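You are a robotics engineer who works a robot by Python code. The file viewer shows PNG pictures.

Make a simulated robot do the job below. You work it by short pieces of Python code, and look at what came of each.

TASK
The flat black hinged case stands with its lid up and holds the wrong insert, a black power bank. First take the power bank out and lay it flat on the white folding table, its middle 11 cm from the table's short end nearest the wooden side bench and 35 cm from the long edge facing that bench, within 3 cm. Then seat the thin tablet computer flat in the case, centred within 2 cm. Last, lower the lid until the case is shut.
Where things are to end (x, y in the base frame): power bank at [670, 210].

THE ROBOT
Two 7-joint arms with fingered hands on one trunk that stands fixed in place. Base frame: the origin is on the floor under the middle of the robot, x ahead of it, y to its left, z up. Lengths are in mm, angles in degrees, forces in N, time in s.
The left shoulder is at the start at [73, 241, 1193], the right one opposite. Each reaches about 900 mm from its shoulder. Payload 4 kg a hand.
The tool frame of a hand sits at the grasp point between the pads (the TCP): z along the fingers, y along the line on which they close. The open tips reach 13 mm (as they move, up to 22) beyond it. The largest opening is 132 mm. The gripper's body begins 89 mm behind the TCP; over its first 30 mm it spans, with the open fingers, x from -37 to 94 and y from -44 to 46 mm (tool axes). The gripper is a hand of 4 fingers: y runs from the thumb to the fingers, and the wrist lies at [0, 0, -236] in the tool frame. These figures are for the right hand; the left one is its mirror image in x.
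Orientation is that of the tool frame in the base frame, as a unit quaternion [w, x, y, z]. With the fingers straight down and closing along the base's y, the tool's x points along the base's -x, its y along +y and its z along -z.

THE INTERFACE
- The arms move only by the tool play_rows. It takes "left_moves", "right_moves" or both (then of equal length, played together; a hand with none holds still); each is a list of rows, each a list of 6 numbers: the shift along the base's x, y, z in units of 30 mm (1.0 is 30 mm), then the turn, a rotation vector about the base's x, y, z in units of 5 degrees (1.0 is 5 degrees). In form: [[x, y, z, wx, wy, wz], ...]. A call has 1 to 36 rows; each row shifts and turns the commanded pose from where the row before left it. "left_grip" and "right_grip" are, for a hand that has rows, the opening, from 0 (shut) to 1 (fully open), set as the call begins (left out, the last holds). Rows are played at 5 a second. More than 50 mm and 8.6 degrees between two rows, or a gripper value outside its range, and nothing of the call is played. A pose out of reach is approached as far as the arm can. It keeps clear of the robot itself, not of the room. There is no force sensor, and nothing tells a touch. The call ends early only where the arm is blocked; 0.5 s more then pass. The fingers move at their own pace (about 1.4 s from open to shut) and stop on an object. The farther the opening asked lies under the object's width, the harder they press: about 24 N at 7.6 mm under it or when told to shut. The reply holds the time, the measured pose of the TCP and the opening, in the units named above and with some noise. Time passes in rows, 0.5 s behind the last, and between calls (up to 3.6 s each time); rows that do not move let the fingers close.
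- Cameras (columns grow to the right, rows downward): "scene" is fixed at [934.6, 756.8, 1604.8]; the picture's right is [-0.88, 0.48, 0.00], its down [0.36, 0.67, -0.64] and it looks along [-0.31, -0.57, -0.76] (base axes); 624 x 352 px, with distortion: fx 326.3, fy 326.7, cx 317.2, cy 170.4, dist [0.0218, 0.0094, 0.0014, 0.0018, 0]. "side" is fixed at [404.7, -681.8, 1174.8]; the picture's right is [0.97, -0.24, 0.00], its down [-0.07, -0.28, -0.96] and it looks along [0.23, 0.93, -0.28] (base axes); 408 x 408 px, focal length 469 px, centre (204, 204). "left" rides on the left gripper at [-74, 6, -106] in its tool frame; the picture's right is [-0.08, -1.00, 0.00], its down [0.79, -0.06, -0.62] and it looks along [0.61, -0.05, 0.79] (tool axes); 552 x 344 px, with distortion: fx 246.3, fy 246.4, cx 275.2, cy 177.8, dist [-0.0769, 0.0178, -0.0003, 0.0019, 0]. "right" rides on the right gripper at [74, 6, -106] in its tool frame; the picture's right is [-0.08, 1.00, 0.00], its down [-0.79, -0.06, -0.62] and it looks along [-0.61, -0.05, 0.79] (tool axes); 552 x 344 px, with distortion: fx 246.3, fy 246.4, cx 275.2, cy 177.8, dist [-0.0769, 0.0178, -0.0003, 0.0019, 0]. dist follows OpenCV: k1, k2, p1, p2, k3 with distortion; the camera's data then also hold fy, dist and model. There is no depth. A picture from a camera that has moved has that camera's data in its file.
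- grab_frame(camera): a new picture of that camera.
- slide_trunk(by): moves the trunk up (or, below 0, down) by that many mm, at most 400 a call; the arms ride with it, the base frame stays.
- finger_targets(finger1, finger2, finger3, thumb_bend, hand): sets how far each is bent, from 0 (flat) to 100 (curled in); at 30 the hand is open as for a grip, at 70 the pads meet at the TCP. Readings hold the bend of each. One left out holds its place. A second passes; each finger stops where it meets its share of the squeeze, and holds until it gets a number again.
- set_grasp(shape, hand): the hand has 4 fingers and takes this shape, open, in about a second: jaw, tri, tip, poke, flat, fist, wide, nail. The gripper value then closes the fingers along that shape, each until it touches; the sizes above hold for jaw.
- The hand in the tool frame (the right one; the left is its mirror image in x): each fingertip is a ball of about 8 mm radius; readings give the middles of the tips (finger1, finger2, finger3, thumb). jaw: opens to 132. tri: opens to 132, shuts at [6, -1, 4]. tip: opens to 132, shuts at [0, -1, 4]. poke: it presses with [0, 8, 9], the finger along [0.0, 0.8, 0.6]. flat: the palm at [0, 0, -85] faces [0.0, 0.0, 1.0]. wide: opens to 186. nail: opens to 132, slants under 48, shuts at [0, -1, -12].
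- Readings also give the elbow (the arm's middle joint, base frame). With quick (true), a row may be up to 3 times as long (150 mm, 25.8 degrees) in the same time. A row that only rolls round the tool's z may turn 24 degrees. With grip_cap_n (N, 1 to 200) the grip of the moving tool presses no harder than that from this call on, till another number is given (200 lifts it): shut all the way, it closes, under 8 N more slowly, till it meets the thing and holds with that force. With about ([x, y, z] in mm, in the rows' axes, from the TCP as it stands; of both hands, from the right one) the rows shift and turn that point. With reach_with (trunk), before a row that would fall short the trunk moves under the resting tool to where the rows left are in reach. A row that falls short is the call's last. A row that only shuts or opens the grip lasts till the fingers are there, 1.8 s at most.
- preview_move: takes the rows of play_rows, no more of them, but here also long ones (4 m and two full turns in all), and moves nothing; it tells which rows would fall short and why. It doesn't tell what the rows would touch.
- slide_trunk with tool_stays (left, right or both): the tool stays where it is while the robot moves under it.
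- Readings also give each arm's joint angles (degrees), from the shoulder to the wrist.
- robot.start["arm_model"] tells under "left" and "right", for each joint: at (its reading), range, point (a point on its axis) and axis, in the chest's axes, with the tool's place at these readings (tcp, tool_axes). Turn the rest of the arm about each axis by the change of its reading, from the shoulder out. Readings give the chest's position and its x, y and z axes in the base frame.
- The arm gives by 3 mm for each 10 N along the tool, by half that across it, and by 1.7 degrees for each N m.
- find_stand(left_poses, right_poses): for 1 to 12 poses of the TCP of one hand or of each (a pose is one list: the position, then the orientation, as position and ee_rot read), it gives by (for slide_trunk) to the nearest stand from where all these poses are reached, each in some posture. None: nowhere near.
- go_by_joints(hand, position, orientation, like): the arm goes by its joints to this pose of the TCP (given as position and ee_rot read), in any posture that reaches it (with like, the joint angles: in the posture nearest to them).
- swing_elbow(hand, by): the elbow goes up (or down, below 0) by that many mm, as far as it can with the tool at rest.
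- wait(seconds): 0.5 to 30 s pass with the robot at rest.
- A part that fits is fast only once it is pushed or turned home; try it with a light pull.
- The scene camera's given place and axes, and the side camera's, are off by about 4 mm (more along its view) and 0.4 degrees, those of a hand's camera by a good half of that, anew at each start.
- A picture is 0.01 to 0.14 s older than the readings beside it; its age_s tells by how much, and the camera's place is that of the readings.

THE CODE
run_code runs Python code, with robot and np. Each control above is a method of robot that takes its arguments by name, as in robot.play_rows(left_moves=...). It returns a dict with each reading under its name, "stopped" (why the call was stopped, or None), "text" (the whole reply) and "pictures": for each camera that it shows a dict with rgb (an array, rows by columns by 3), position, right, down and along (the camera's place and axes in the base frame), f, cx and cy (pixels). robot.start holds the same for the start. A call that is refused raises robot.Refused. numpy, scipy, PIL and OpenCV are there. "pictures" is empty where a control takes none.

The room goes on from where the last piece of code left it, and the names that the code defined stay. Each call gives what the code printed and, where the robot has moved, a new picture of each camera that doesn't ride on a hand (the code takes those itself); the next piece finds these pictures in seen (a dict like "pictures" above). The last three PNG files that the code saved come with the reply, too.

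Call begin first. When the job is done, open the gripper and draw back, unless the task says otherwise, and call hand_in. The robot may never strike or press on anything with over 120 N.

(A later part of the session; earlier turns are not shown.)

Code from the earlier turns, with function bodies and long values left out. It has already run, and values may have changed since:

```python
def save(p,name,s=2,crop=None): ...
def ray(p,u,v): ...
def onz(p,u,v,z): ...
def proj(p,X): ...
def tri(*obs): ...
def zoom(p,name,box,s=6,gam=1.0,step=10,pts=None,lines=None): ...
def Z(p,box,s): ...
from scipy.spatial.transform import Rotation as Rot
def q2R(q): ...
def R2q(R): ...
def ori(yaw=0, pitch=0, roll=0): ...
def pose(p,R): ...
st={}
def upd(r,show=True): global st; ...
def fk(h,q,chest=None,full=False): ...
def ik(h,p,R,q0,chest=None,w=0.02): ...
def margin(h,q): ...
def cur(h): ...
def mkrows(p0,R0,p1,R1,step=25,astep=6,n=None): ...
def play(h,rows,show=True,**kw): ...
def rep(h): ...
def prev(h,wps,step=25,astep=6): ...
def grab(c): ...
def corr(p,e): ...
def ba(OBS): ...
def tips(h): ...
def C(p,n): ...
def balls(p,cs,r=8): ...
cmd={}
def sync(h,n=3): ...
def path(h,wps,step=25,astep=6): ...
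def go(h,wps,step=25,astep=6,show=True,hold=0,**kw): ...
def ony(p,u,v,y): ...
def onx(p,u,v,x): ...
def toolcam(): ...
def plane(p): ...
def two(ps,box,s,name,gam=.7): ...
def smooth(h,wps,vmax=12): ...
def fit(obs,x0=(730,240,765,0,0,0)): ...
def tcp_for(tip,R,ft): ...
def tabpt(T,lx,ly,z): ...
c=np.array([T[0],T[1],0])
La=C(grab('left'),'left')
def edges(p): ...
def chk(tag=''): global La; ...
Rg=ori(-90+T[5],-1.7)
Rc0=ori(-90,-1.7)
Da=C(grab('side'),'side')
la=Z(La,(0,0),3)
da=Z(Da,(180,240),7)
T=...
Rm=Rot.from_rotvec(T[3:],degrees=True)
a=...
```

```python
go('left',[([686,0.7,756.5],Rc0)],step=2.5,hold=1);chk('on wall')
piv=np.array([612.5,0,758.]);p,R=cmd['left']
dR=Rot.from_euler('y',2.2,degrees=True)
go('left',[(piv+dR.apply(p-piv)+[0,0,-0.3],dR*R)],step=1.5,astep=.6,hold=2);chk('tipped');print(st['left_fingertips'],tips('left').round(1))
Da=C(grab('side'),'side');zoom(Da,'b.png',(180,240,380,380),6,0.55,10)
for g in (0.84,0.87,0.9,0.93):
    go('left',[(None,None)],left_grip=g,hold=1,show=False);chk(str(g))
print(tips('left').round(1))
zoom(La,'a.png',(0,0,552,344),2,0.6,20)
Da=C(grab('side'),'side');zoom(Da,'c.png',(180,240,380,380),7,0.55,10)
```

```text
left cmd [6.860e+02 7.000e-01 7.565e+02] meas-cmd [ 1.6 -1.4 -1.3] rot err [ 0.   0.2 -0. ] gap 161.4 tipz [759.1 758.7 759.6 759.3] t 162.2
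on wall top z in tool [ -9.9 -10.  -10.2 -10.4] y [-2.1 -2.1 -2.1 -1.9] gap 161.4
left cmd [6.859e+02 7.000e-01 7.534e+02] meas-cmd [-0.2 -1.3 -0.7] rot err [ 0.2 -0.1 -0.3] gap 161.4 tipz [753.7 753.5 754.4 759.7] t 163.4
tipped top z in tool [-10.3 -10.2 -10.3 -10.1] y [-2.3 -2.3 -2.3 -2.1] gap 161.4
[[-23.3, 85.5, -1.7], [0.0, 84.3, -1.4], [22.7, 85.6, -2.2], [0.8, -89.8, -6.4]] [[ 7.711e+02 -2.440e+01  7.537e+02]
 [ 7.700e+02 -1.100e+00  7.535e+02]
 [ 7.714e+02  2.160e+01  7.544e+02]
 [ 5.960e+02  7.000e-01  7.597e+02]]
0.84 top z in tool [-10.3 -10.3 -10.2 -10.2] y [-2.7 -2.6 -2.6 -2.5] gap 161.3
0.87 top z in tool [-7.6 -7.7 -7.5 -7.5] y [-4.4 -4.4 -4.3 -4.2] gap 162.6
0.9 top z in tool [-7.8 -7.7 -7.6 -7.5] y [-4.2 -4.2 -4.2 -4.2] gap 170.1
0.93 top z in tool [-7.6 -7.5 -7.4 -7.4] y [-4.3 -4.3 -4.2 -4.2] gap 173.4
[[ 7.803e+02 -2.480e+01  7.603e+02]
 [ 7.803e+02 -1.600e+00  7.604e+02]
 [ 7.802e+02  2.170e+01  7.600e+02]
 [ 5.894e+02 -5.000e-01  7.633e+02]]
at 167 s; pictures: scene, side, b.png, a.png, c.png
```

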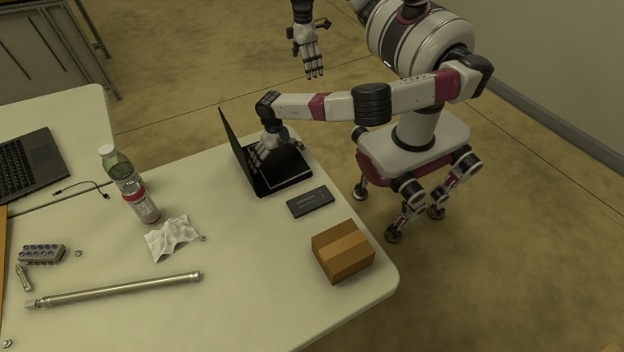

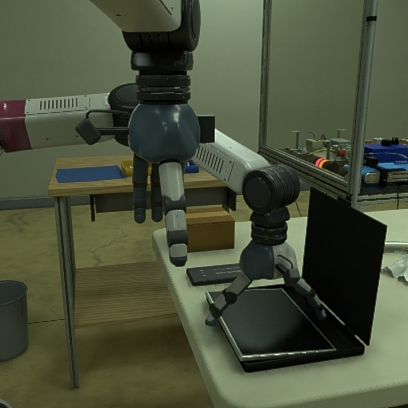

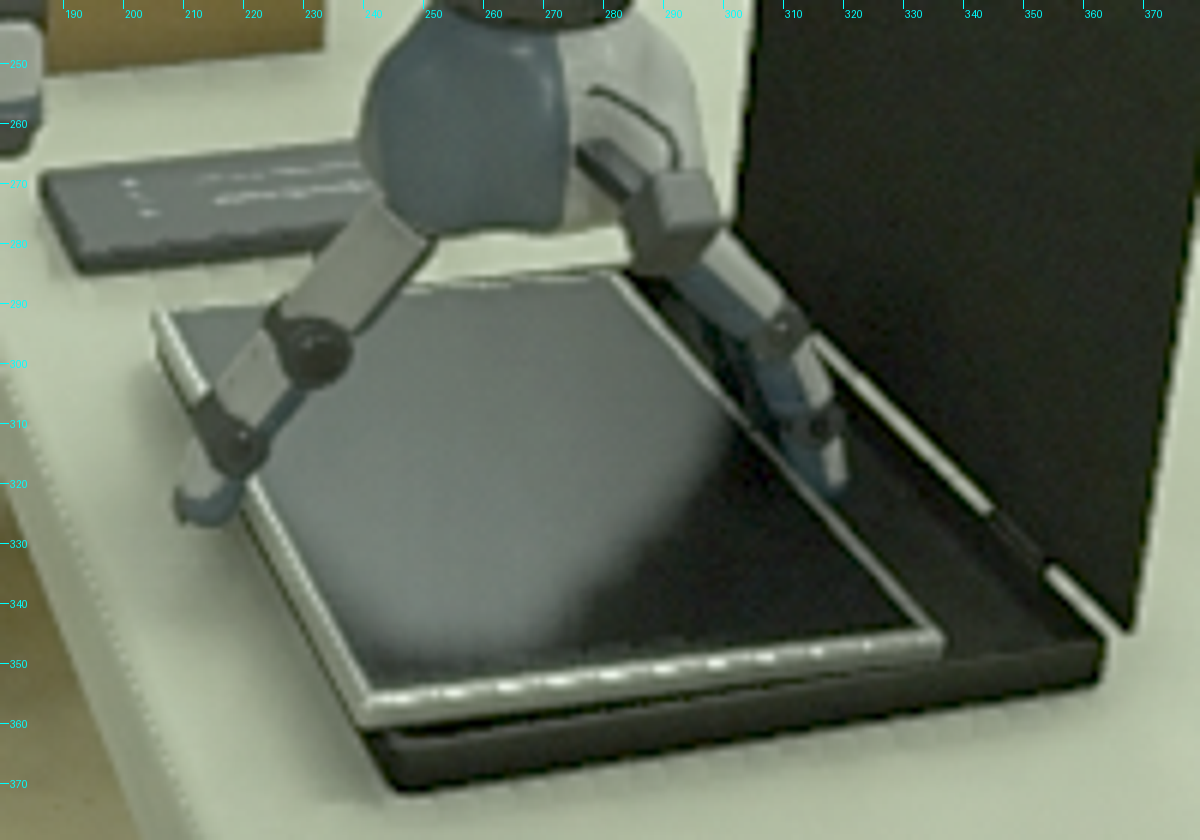

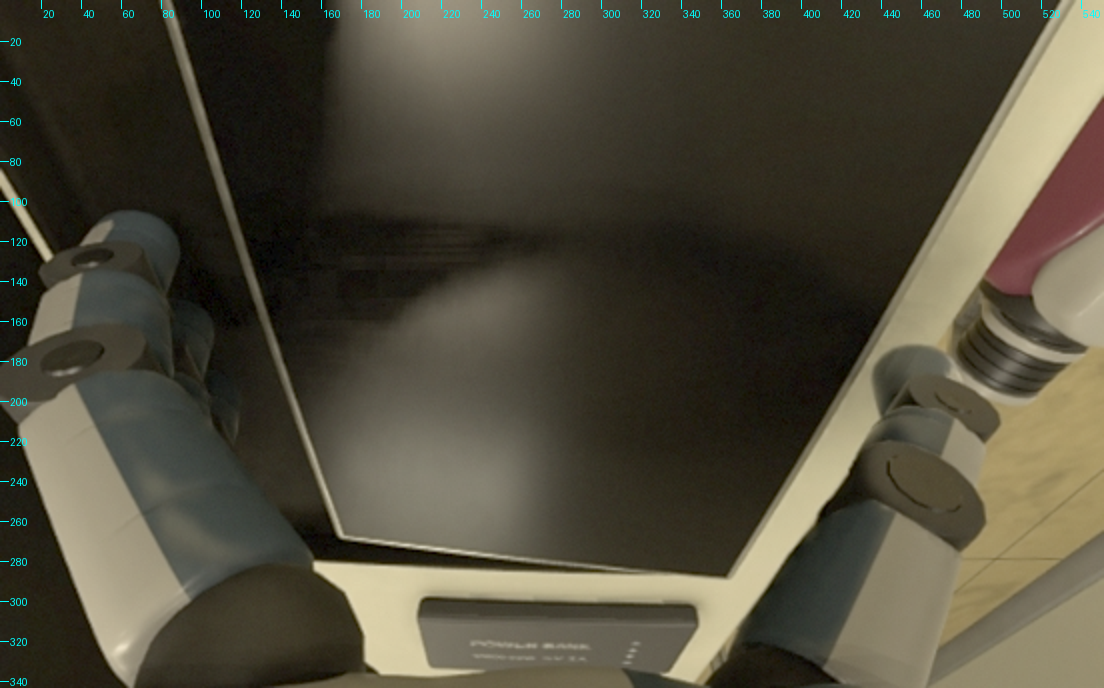

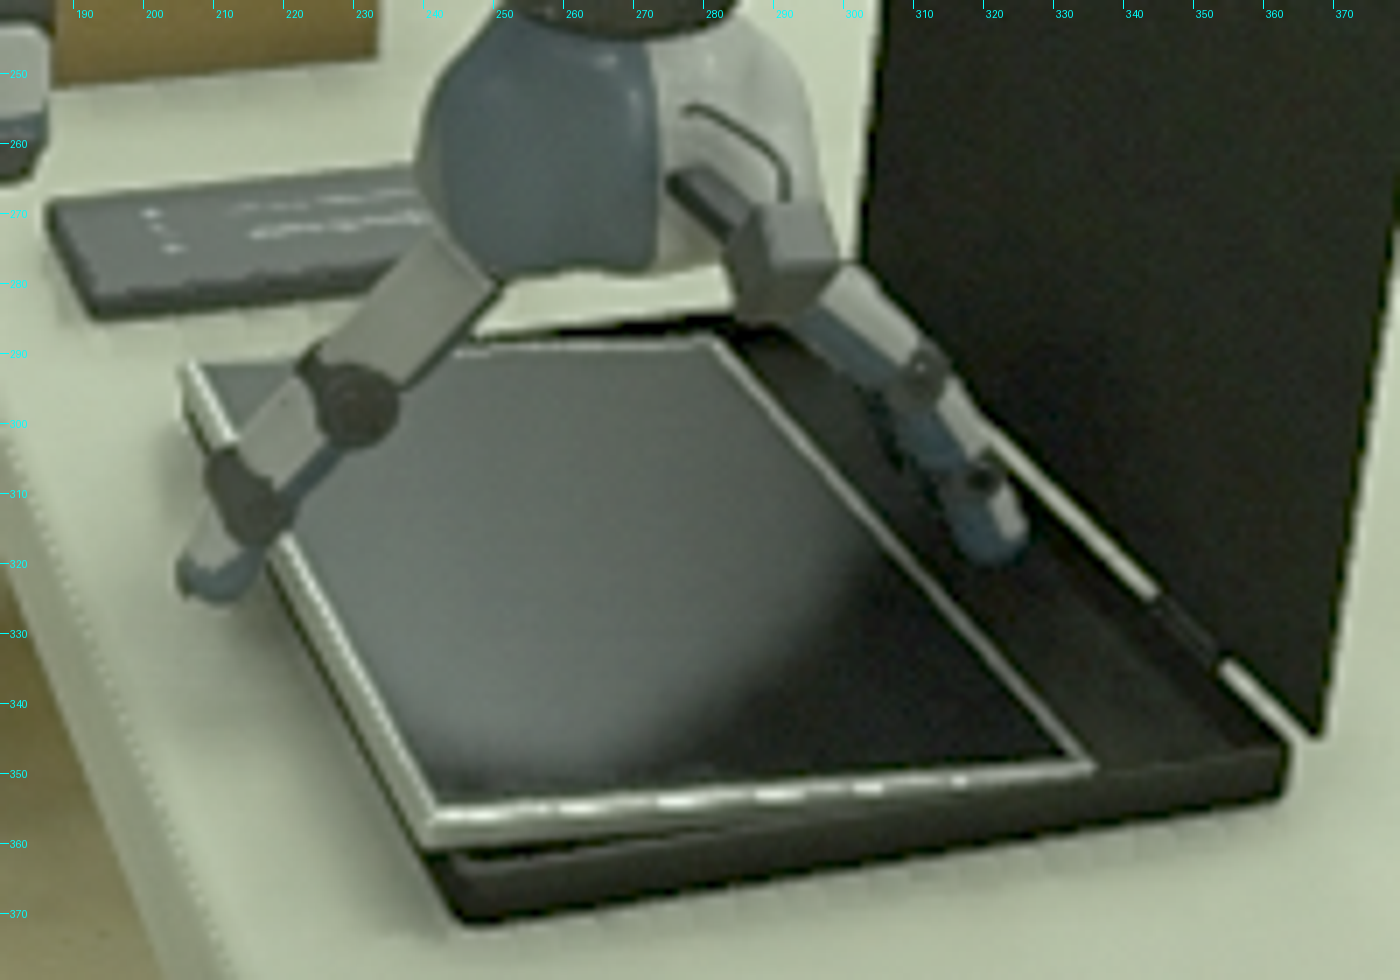

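```python
Rh=ori(-90,3.0)
go('left',[([682.8,0.7,758.3],Rh)],step=2,astep=1,hold=1)
go('left',[(None,None)],left_grip=0.87,hold=1);chk('near');print(tips('left').round(1))
go('left',[(None,None)],left_grip=0.77,hold=4);chk('shut');print(st['left_fingertips'],tips('left').round(1))
Rh2=ori(-90,3.6)
go('left',[([683,0.7,760.8],Rh2)],step=1.5,astep=1,hold=1);chk('raised');print(tips('left').round(1))
zoom(La,'a.png',(0,0,552,344),2,0.6,20)
Da=C(grab('side'),'side');zoom(Da,'c.png',(180,240,380,380),7,0.55,10)
```

```text
left cmd [6.828e+02 7.000e-01 7.583e+02] meas-cmd [ 0.8 -0.9 -0.5] rot err [-0.  -0.1 -0.3] gap 173.4 tipz [761.2 761.3 760.9 773.1] t 168.0
left cmd [6.828e+02 7.000e-01 7.583e+02] meas-cmd [ 0.6 -1.1 -0.6] rot err [-0.  -0.1 -0.3] gap 162.5 tipz [757.8 757.1 756.8 768. ] t 169.0
near top z in tool [-2.1 -2.2 -2.2 -2.2] y [2.3 2.4 2.4 2.5] gap 162.5
[[ 7.721e+02 -2.380e+01  7.578e+02]
 [ 7.713e+02 -1.200e+00  7.571e+02]
 [ 7.725e+02  2.170e+01  7.568e+02]
 [ 5.925e+02 -4.000e-01  7.680e+02]]
left cmd [6.828e+02 7.000e-01 7.583e+02] meas-cmd [ 1.7 -0.9  0.6] rot err [ 0.2 -0.7 -0.3] gap 151.4 tipz [756.3 756.7 756.9 765. ] t 170.6
shut top z in tool [-0.7 -0.9 -1.  -1. ] y [-0.2 -0.2 -0.1  0. ] gap 151.4
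[[-23.2, 84.9, -0.8], [-0.6, 84.6, -1.2], [22.4, 84.8, -1.3], [-0.1, -86.7, -2.7]] [[ 7.692e+02 -2.390e+01  7.563e+02]
 [ 7.691e+02 -1.300e+00  7.567e+02]
 [ 7.694e+02  2.170e+01  7.569e+02]
 [ 5.980e+02  2.000e-01  7.650e+02]]
left cmd [6.830e+02 7.000e-01 7.608e+02] meas-cmd [ 2.1 -1.5  1.5] rot err [ 0.1 -0.6 -0.4] gap 151.3 tipz [757.9 757.3 757.8 770.2] t 171.6
raised top z in tool [1.9 1.9 1.9 1.6] y [0.6 0.6 0.9 0.9] gap 151.3
[[ 7.692e+02 -2.370e+01  7.579e+02]
 [ 7.685e+02 -1.700e+00  7.573e+02]
 [ 7.698e+02  2.150e+01  7.578e+02]
 [ 5.999e+02 -1.000e-01  7.702e+02]]
at 172 s; pictures: scene, side, a.png, c.png
```

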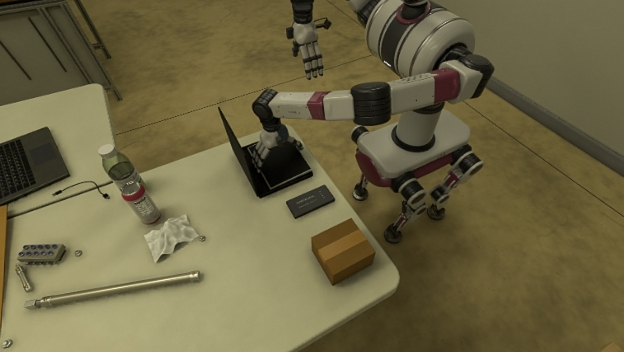

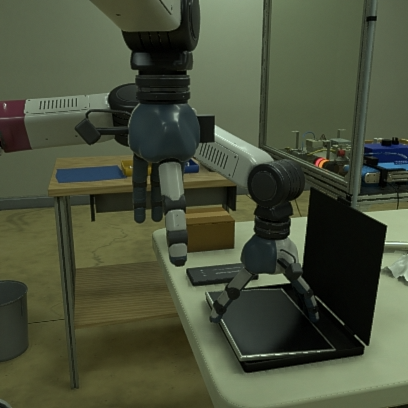

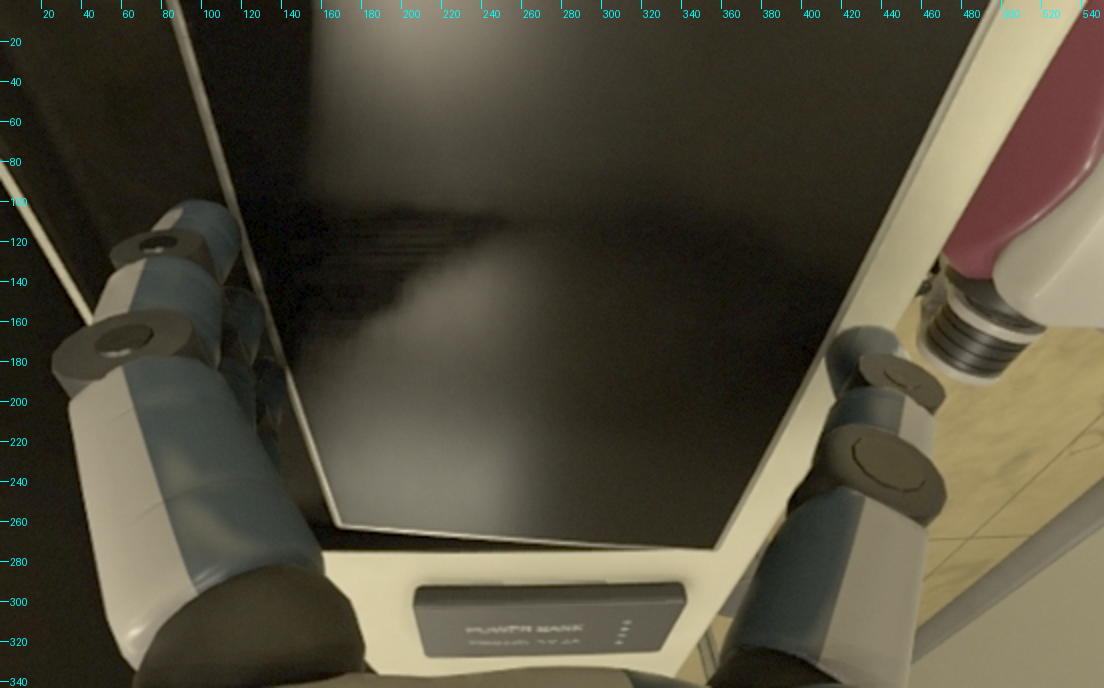

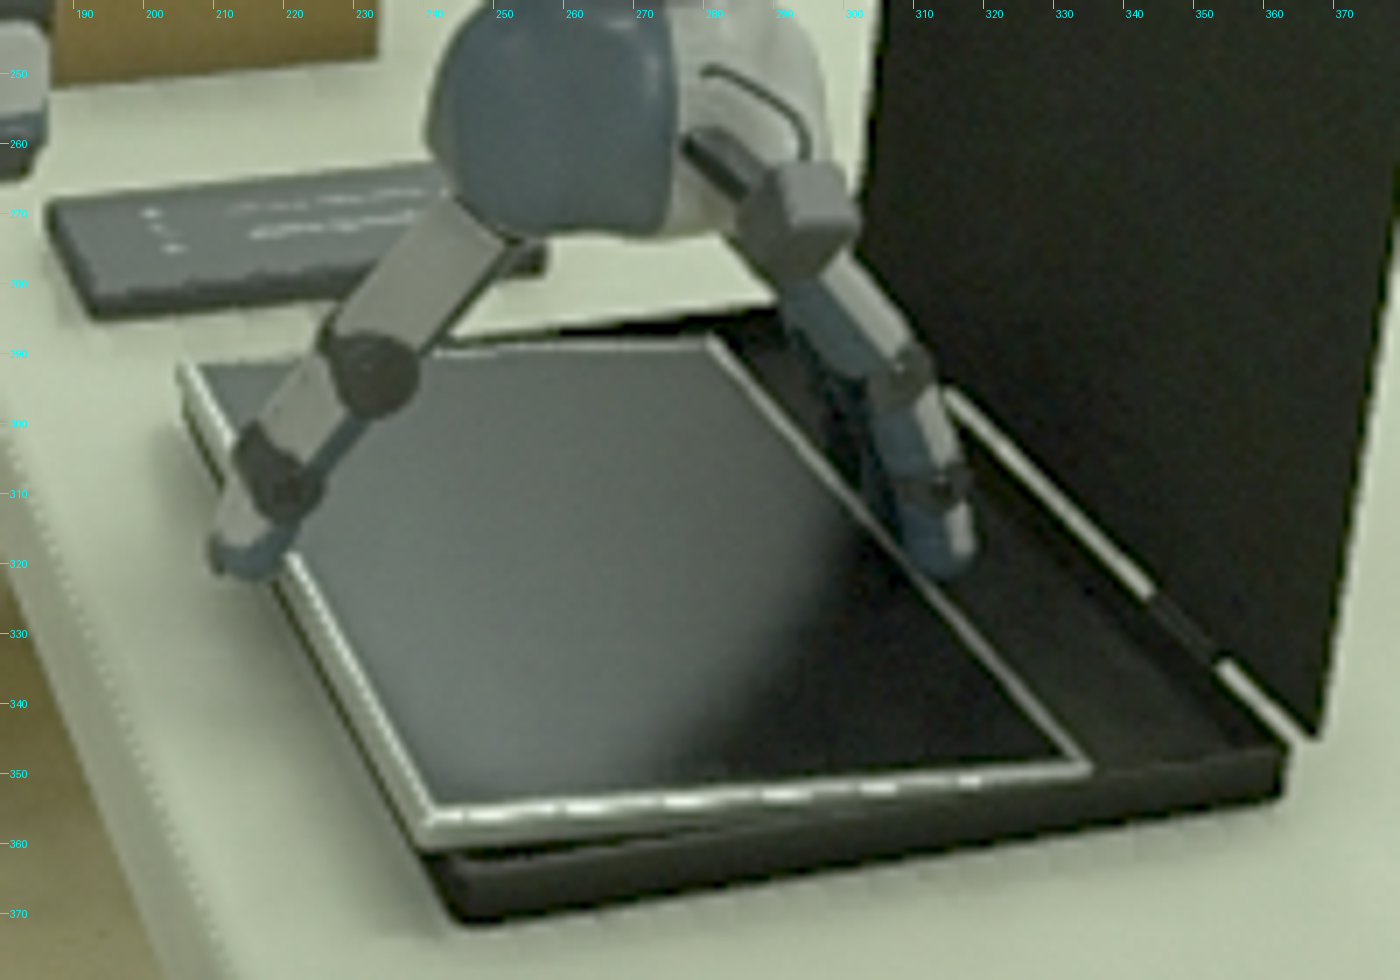

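```python
go('left',[(None,None)],left_grip=0.92,hold=2)
Rh=ori(-90,3.3)
go('left',[([683,0.7,756.0],Rh)],step=2,astep=1,hold=1)
go('left',[(None,None)],left_grip=0.87,hold=1);chk('near');print(tips('left').round(1))
go('left',[(None,None)],left_grip=0.79,hold=4);chk('shut');print(st['left_fingertips'],tips('left').round(1))
Rh2=ori(-90,4.2)
go('left',[([683,0.7,759.8],Rh2)],step=1.5,astep=1,hold=1);chk('raised');print(tips('left').round(1))
zoom(La,'a.png',(0,0,552,344),2,0.6,20)
Da=C(grab('side'),'side');zoom(Da,'c.png',(180,240,380,380),7,0.55,10)
```

```text
left cmd [6.830e+02 7.000e-01 7.608e+02] meas-cmd [ 0.4 -0.3 -1.4] rot err [-0.  -0.2 -0.4] gap 171.8 tipz [762.1 761.9 761.1 775.3] t 173.0
left cmd [6.83e+02 7.00e-01 7.56e+02] meas-cmd [ 0.5  0.  -1.1] rot err [-0.   0.1 -0.4] gap 171.8 tipz [757.6 757.4 756.6 770.8] t 174.0
left cmd [6.83e+02 7.00e-01 7.56e+02] meas-cmd [ 0.4 -0.1 -1.1] rot err [-0.   0.1 -0.4] gap 162.2 tipz [753.5 753.9 754.1 765.8] t 175.4
near top z in tool [-4.5 -4.4 -4.6 -4.6] y [1.6 1.7 1.7 1.7] gap 162.2
[[ 7.726e+02 -2.350e+01  7.535e+02]
 [ 7.735e+02  2.000e-01  7.539e+02]
 [ 7.724e+02  2.380e+01  7.541e+02]
 [ 5.942e+02  1.200e+00  7.658e+02]]
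left cmd [6.83e+02 7.00e-01 7.56e+02] meas-cmd [ 0.5 -0.7  4.8] rot err [-0.  -1.4 -0.5] gap 151.7 tipz [757.8 757.8 758.1 762.8] t 177.5
shut top z in tool [  1.7   1.7 -26.1   1.1] y [ 8.3  8.2 27.1  7.9] gap 151.7
[[-22.3, 82.7, 0.2], [0.2, 81.8, 0.2], [22.9, 80.7, 0.0], [-0.3, -77.2, 0.6]] [[ 7.660e+02 -2.300e+01  7.578e+02]
 [ 7.652e+02 -5.000e-01  7.578e+02]
 [ 7.643e+02  2.220e+01  7.581e+02]
 [ 6.063e+02  4.000e-01  7.628e+02]]
left cmd [6.830e+02 7.000e-01 7.598e+02] meas-cmd [ 1.4 -1.6  4.1] rot err [-0.3 -1.7 -0.5] gap 144.3 tipz [758.5 758.6 759.1 766.6] t 178.9
raised top z in tool [  2.7   4.6 -21.8 -29.3] y [ 8.1  9.4 26.5 31.3] gap 144.3
[[ 7.645e+02 -2.450e+01  7.585e+02]
 [ 7.636e+02 -2.100e+00  7.586e+02]
 [ 7.648e+02  2.190e+01  7.591e+02]
 [ 6.054e+02 -2.000e-01  7.666e+02]]
at 179 s; pictures: scene, side, a.png, c.png
```

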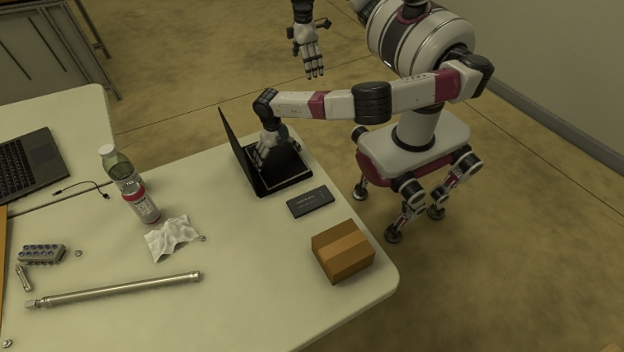

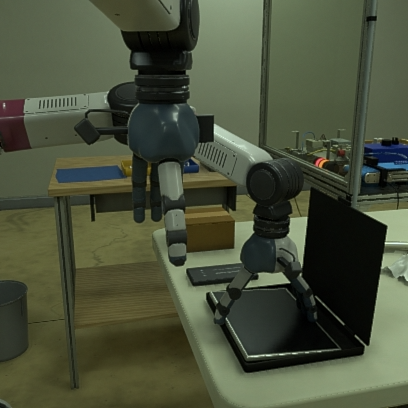

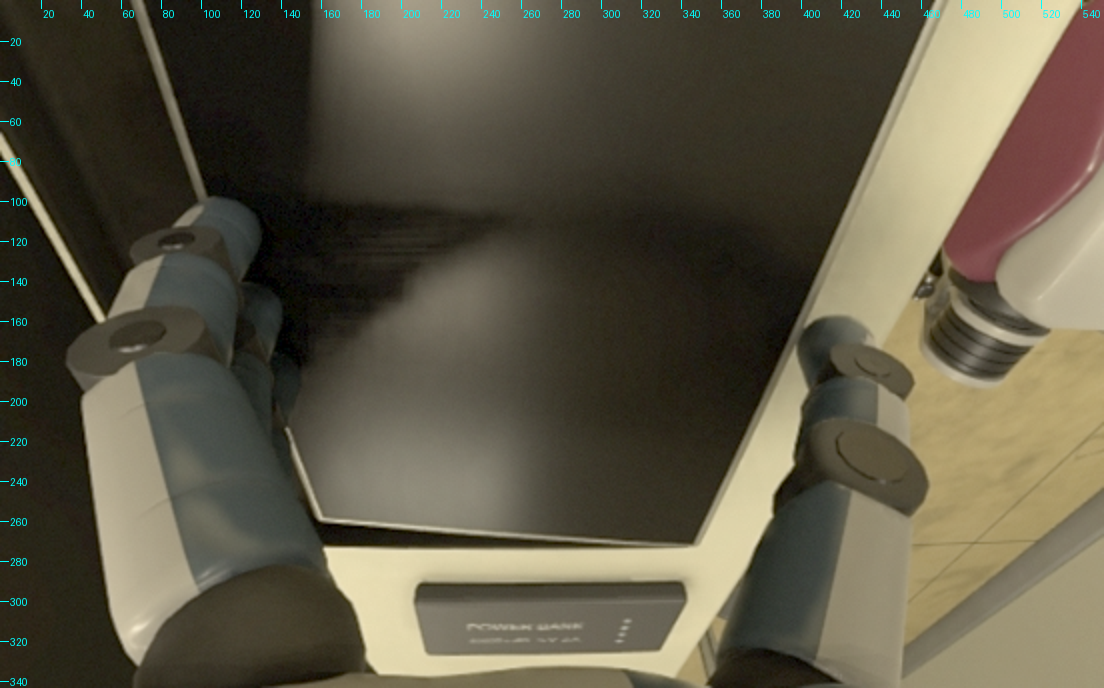

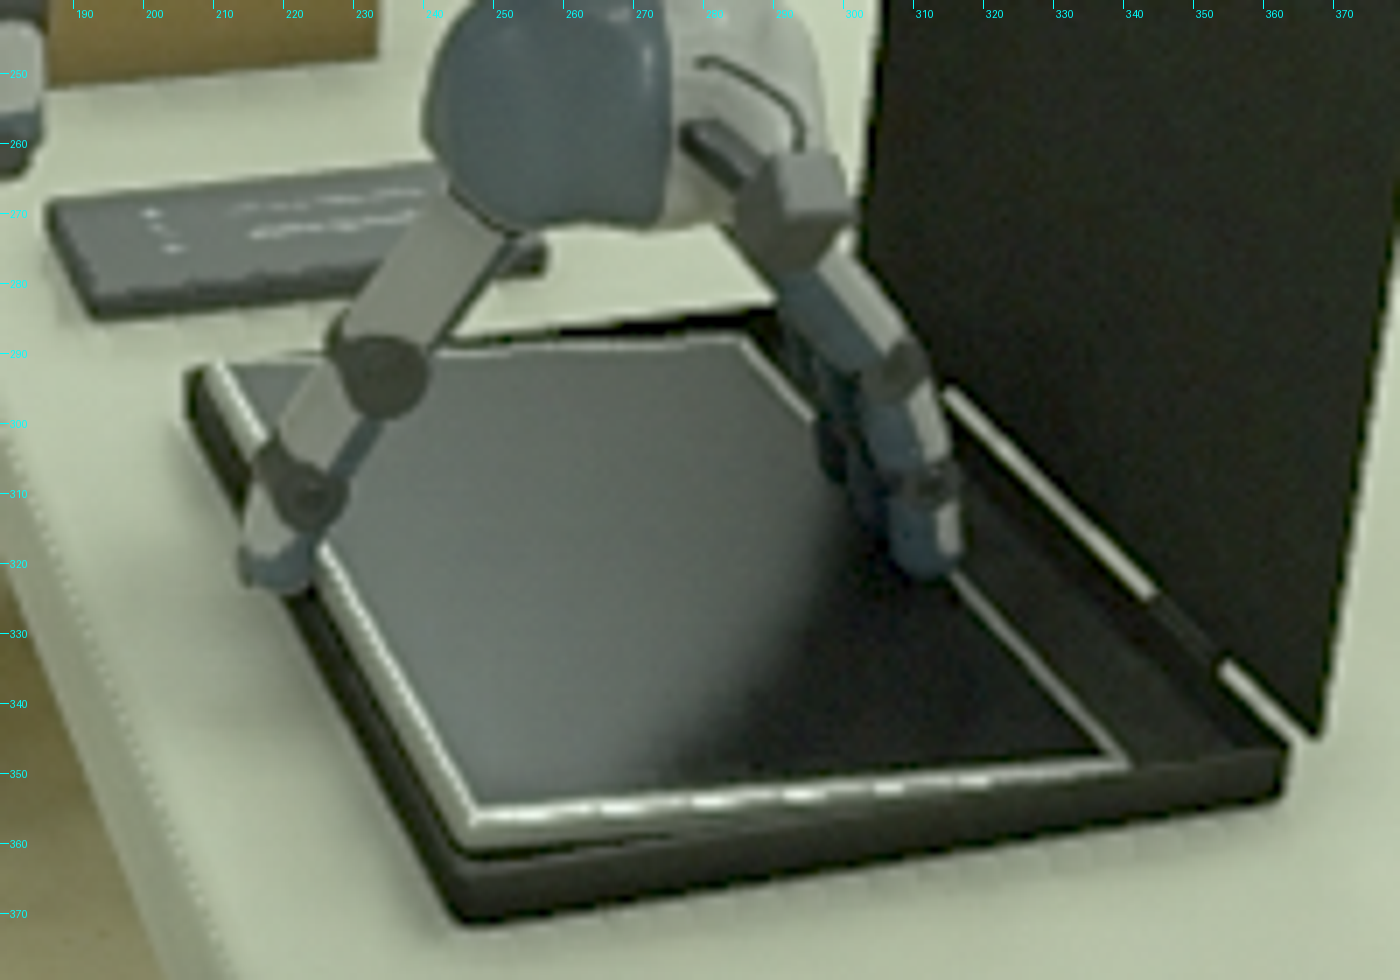

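```python
Rh3=ori(-90,2.6)
go('left',[([683.5,0.7,763.2],Rh3)],step=1.5,astep=.6,hold=1);print(tips('left').round(1))
go('left',[([690,0.7,763.5],Rh3)],step=1,hold=1);print(tips('left').round(1))
La=C(grab('left'),'left');zoom(La,'a.png',(0,0,552,344),2,0.6,20)
Da=C(grab('side'),'side');zoom(Da,'c.png',(180,240,380,380),7,0.55,10)
```

```text
left cmd [6.835e+02 7.000e-01 7.632e+02] meas-cmd [ 1.1 -1.3  0.4] rot err [ 0.2 -0.5 -0. ] gap 146.0 tipz [759.5 759.9 759.5 766.2] t 180.1
[[767.  -24.  759.5]
 [765.8  -0.8 759.9]
 [764.8  22.9 759.5]
 [601.   -1.  766.2]]
left cmd [6.900e+02 7.000e-01 7.635e+02] meas-cmd [-0.1 -0.9 -0.7] rot err [ 0.2 -0.3  0.2] gap 145.1 tipz [758.3 759.  758.8 767. ] t 182.0
[[ 7.724e+02 -2.340e+01  7.583e+02]
 [ 7.712e+02 -9.000e-01  7.590e+02]
 [ 7.717e+02  2.260e+01  7.588e+02]
 [ 6.068e+02 -1.000e-01  7.670e+02]]
at 182 s; pictures: scene, side, a.png, c.png
```

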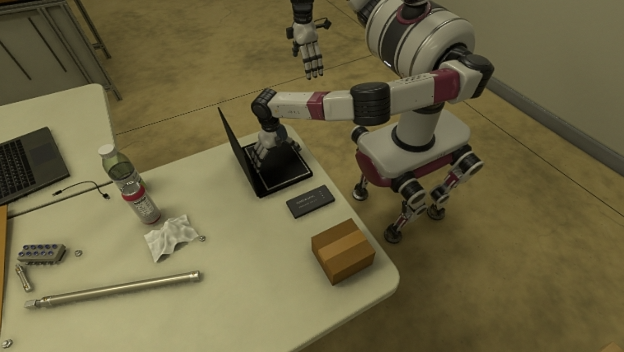

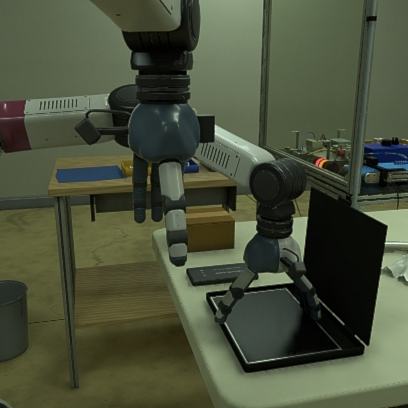

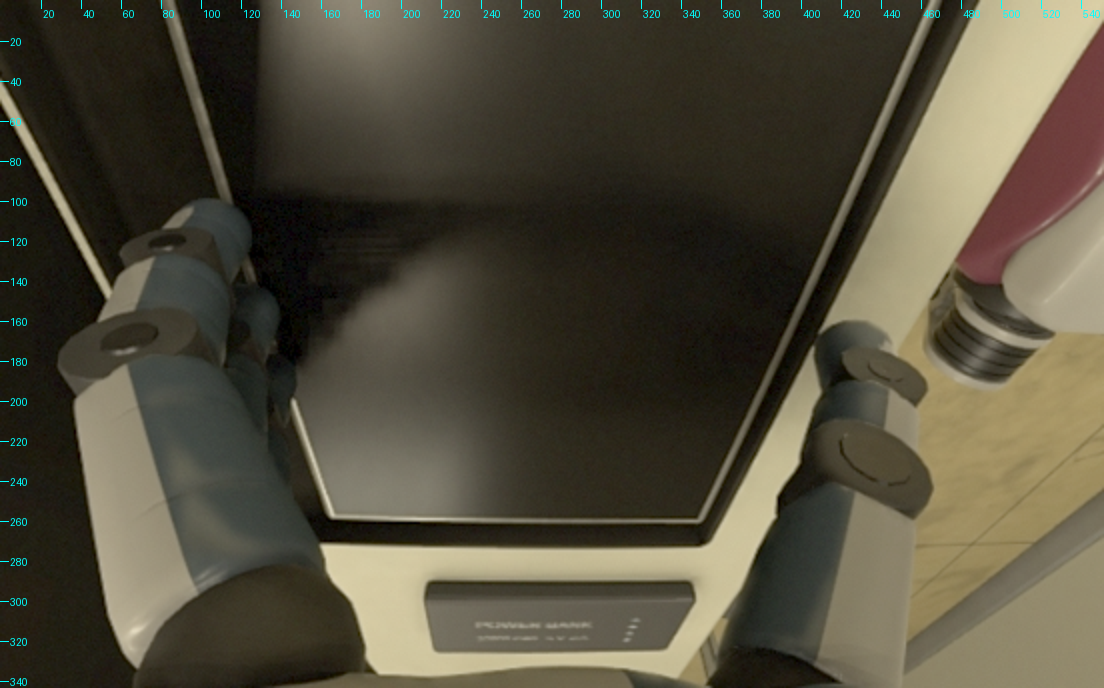

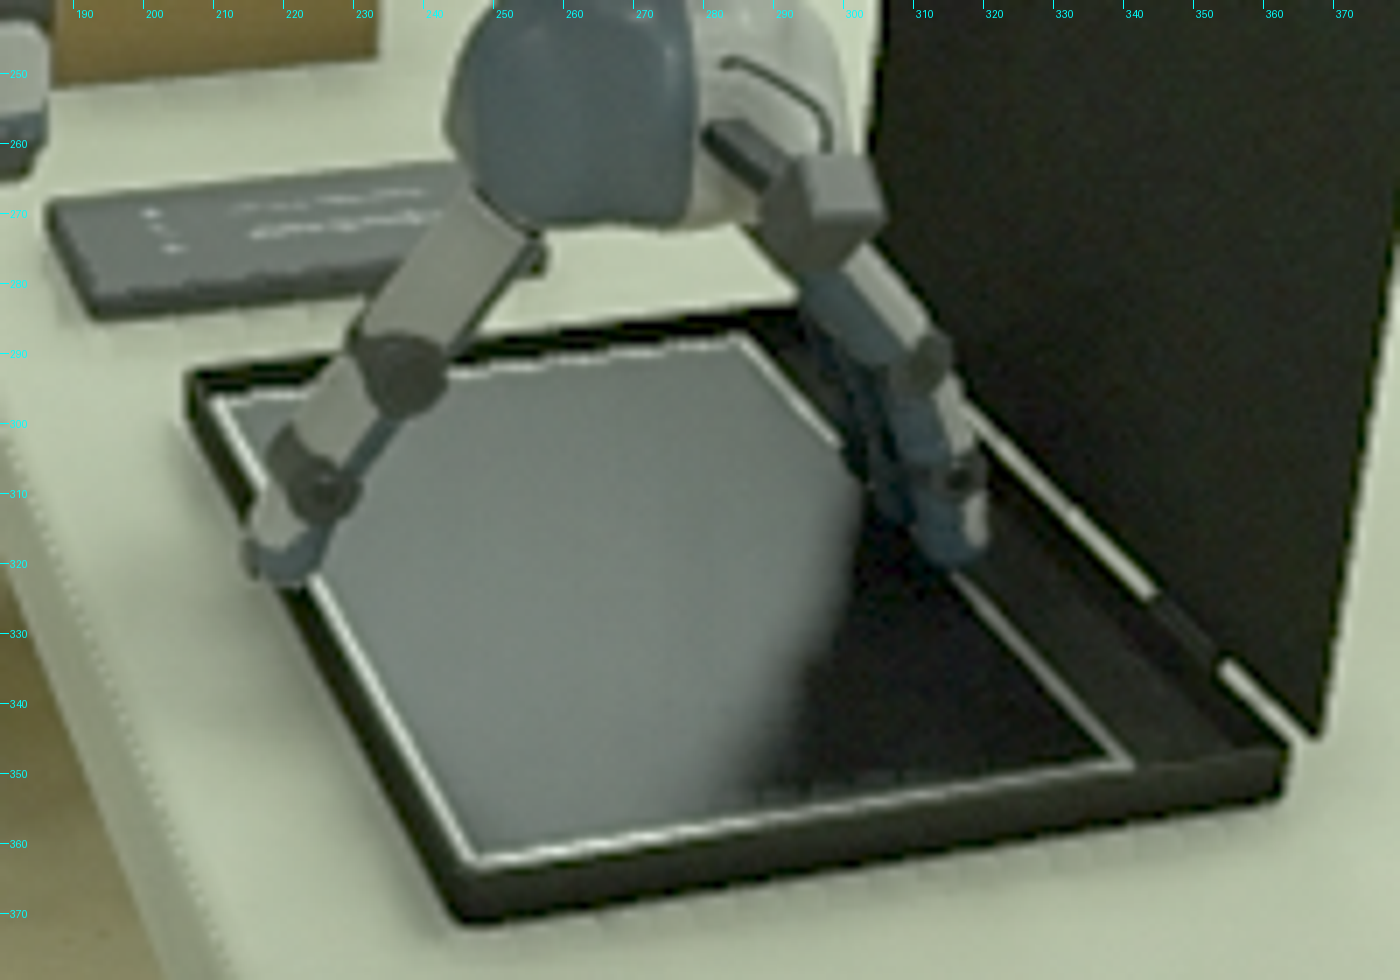

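```python
go('left',[([690,0.7,780],ori(-90,1)),([690,-60,850],ori(-90))],step=12,hold=1)
La=C(grab('left'),'left');zoom(La,'a.png',(60,0,460,344),4,0.5,20)
```

```text
left cmd [690. -60. 850.] meas-cmd [ 0.  -0.4 -2.3] rot err [ 0.2  0.3 -0.2] gap 145.9 tipz [846.2 846.8 846.1 849. ] t 184.4
at 184 s; pictures: scene, side, a.png
```

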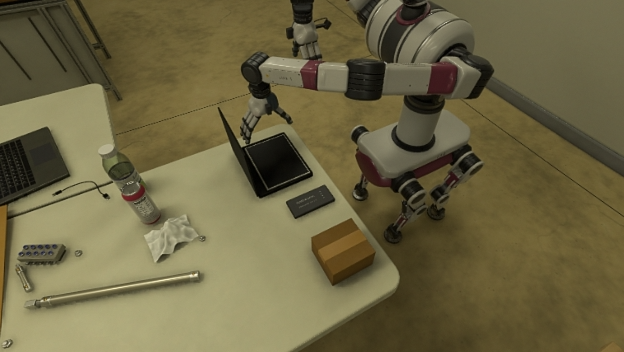

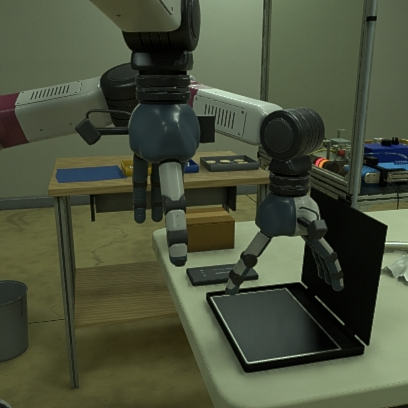

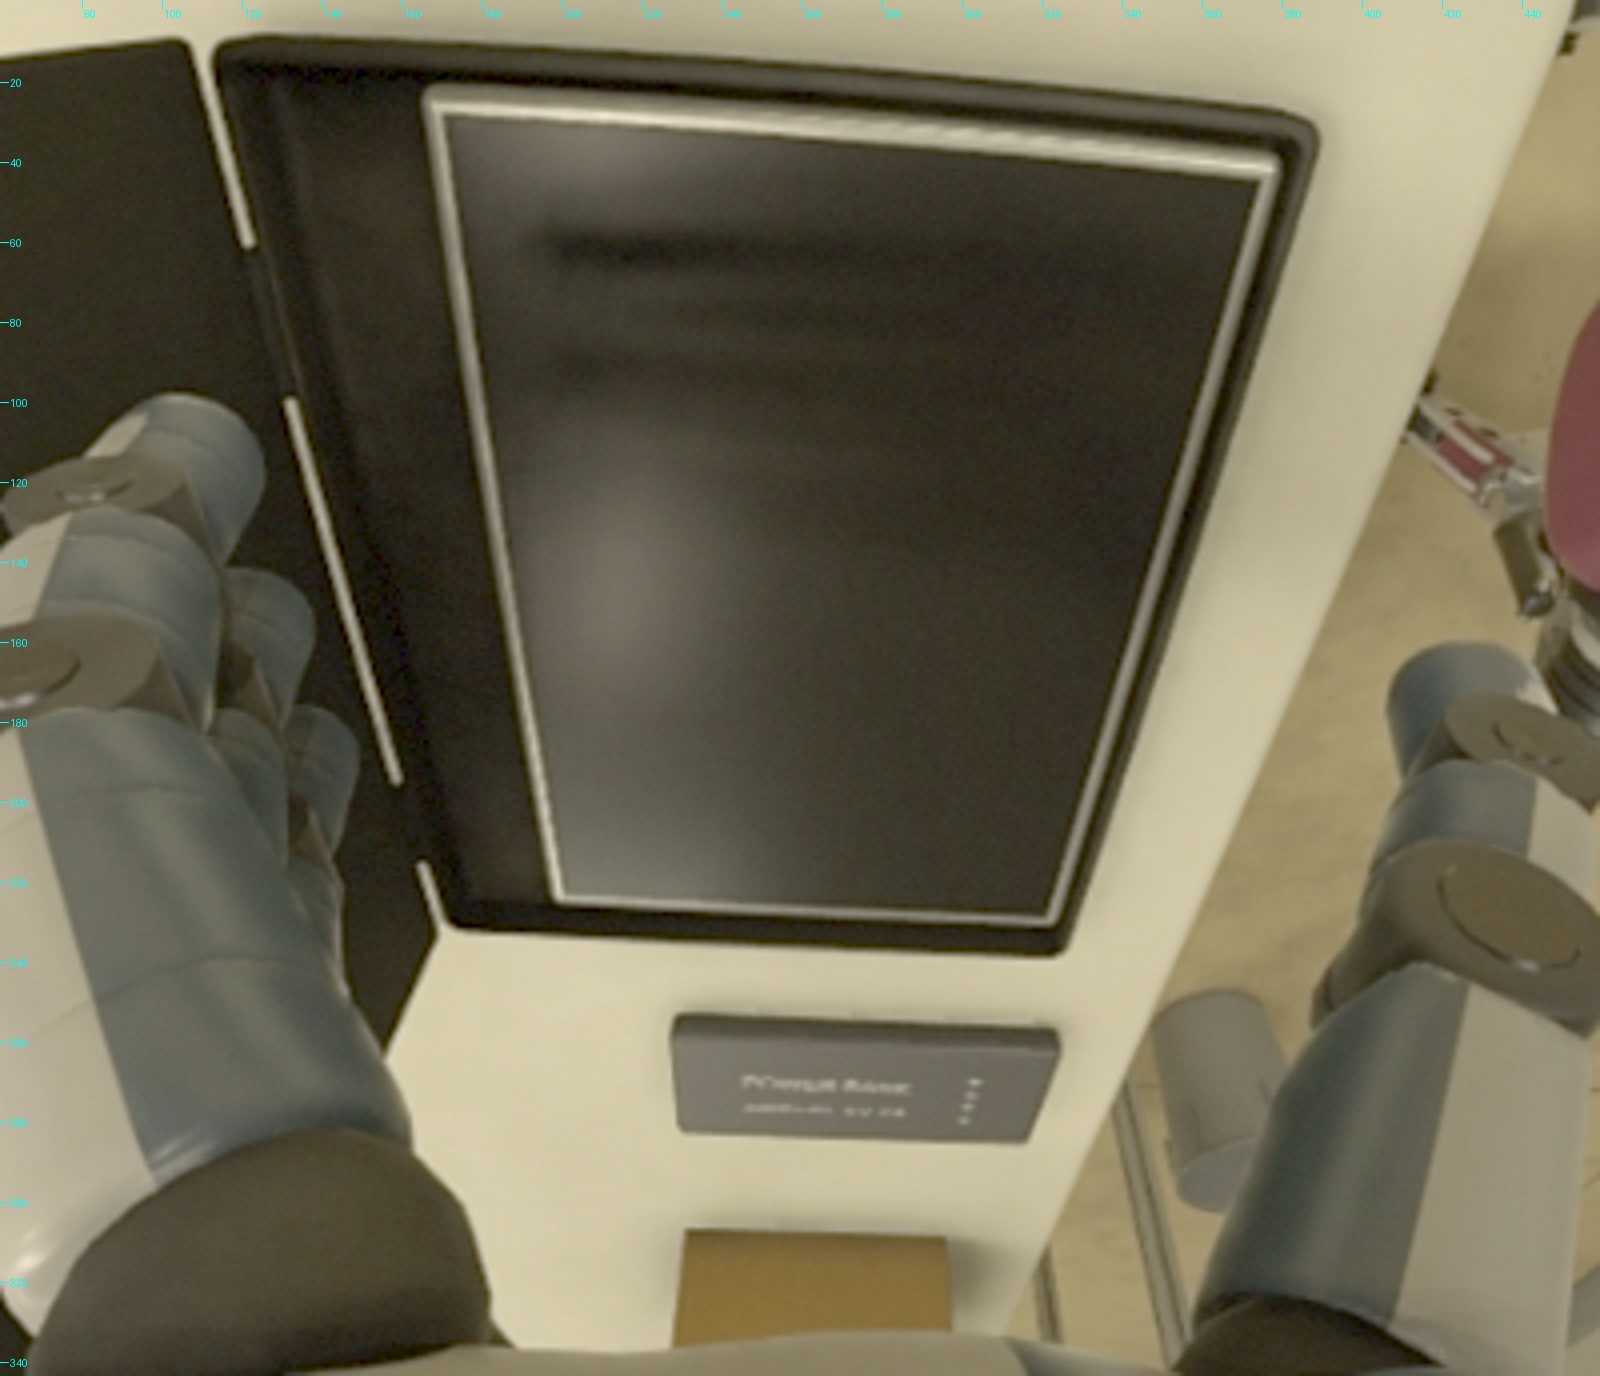

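```python
la=Z(La,(60,0),4)
T=fit([('BR',la(443,115)),('FR',la(1261,181)),('FL',la(1047,916)),('BL',la(564,897))],(693,0,753,0,0,0))
print('case',[onz(*la(*a),758).round(1) for a in((209,35),(1322,118),(1064,957),(446,928))])
upd(robot.set_grasp(shape='jaw',hand='left'),False)
go('left',[([690,-1,785],ori(-90,-0.5))],step=15,left_grip=0.55,hold=1);print(tips('left').round(1))
for z in (770,767.5,766,764.5,763):
    go('left',[([690,-1,z],None)],step=5,hold=2)
    if cur('left')[0][2]-z>1.4:break
Da=C(grab('side'),'side');zoom(Da,'c.png',(180,240,380,380),6,0.55,10)
```

```text
[ 6.945e+02 -3.100e+00  7.533e+02  3.000e-01 -7.000e-01 -4.000e-01] rms 0.11
case [array([ 806.6, -120.2,  758. ]), array([ 612.7, -119.6,  758. ]), array([612.3, 116.6, 758. ]), array([809.2, 115.7, 758. ])]
left cmd [690.  -1. 785.] meas-cmd [-0.4  0.3 -1. ] rot err [-0.1  0.3 -0.2] gap 69.7 tipz [779.  778.1 779.  779.5] t 187.2
[[ 7.327e+02 -2.380e+01  7.790e+02]
 [ 7.314e+02 -7.000e-01  7.781e+02]
 [ 7.319e+02  2.230e+01  7.790e+02]
 [ 6.456e+02 -1.000e+00  7.795e+02]]
left cmd [690.  -1. 770.] meas-cmd [ 0.6 -2.9 -2.6] rot err [-0.1  0.3 -0.2] gap 72.0 tipz [762.4 762.6 762.5 763.5] t 188.6
left cmd [690.   -1.  767.5] meas-cmd [ 0.8 -0.8 -0.8] rot err [-0.1  0.3 -0.2] gap 72.0 tipz [761.7 761.9 761.8 762.8] t 189.3
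left cmd [690.  -1. 766.] meas-cmd [ 0.  -0.9 -0.2] rot err [ 0.1  0.1 -0.1] gap 71.8 tipz [760.9 761.1 761.  761.8] t 190.3
left cmd [690.   -1.  764.5] meas-cmd [ 0.2 -0.9  1. ] rot err [ 0.1 -0.2  0. ] gap 71.8 tipz [760.8 761.1 761.  762.1] t 191.0
left cmd [690.  -1. 763.] meas-cmd [ 0.1 -1.1  2.3] rot err [ 0.1 -0.2  0. ] gap 71.9 tipz [760.6 760.9 760.4 761.9] t 191.7
at 192 s; pictures: scene, side, c.png
```

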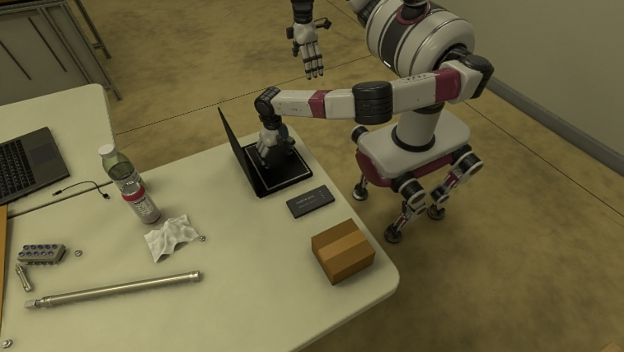

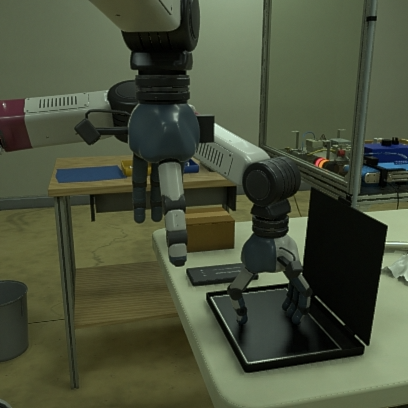

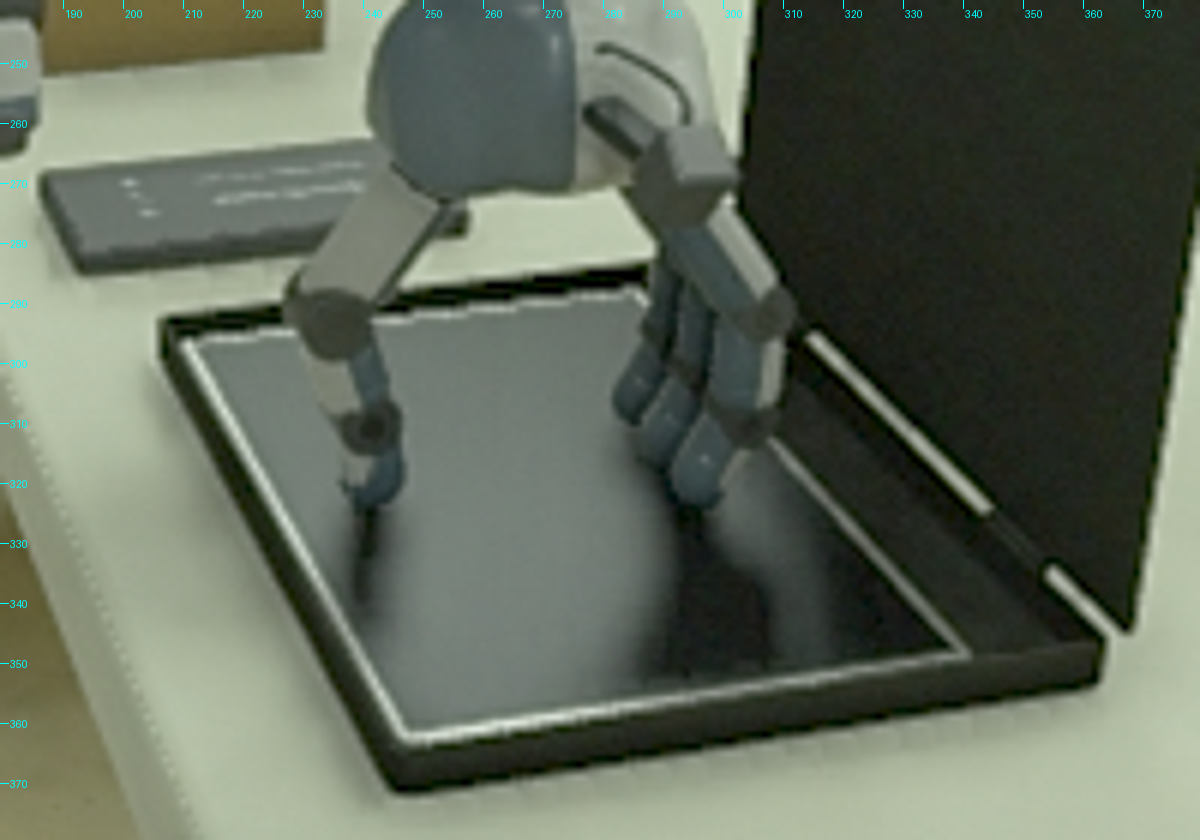

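```python
go('left',[([698,-0.3,763],None)],step=2,hold=1)
Da=C(grab('side'),'side');zoom(Da,'c.png',(180,240,380,380),6,0.55,10)
La=C(grab('left'),'left');zoom(La,'a.png',(0,0,552,344),2,0.6,20)
```

```text
left cmd [ 6.98e+02 -3.00e-01  7.63e+02] meas-cmd [-0.1 -1.8  2.9] rot err [ 0.2 -0.1  0. ] gap 73.4 tipz [760.  760.6 760.9 761.6] t 193.1
at 193 s; pictures: scene, side, c.png, a.png
```

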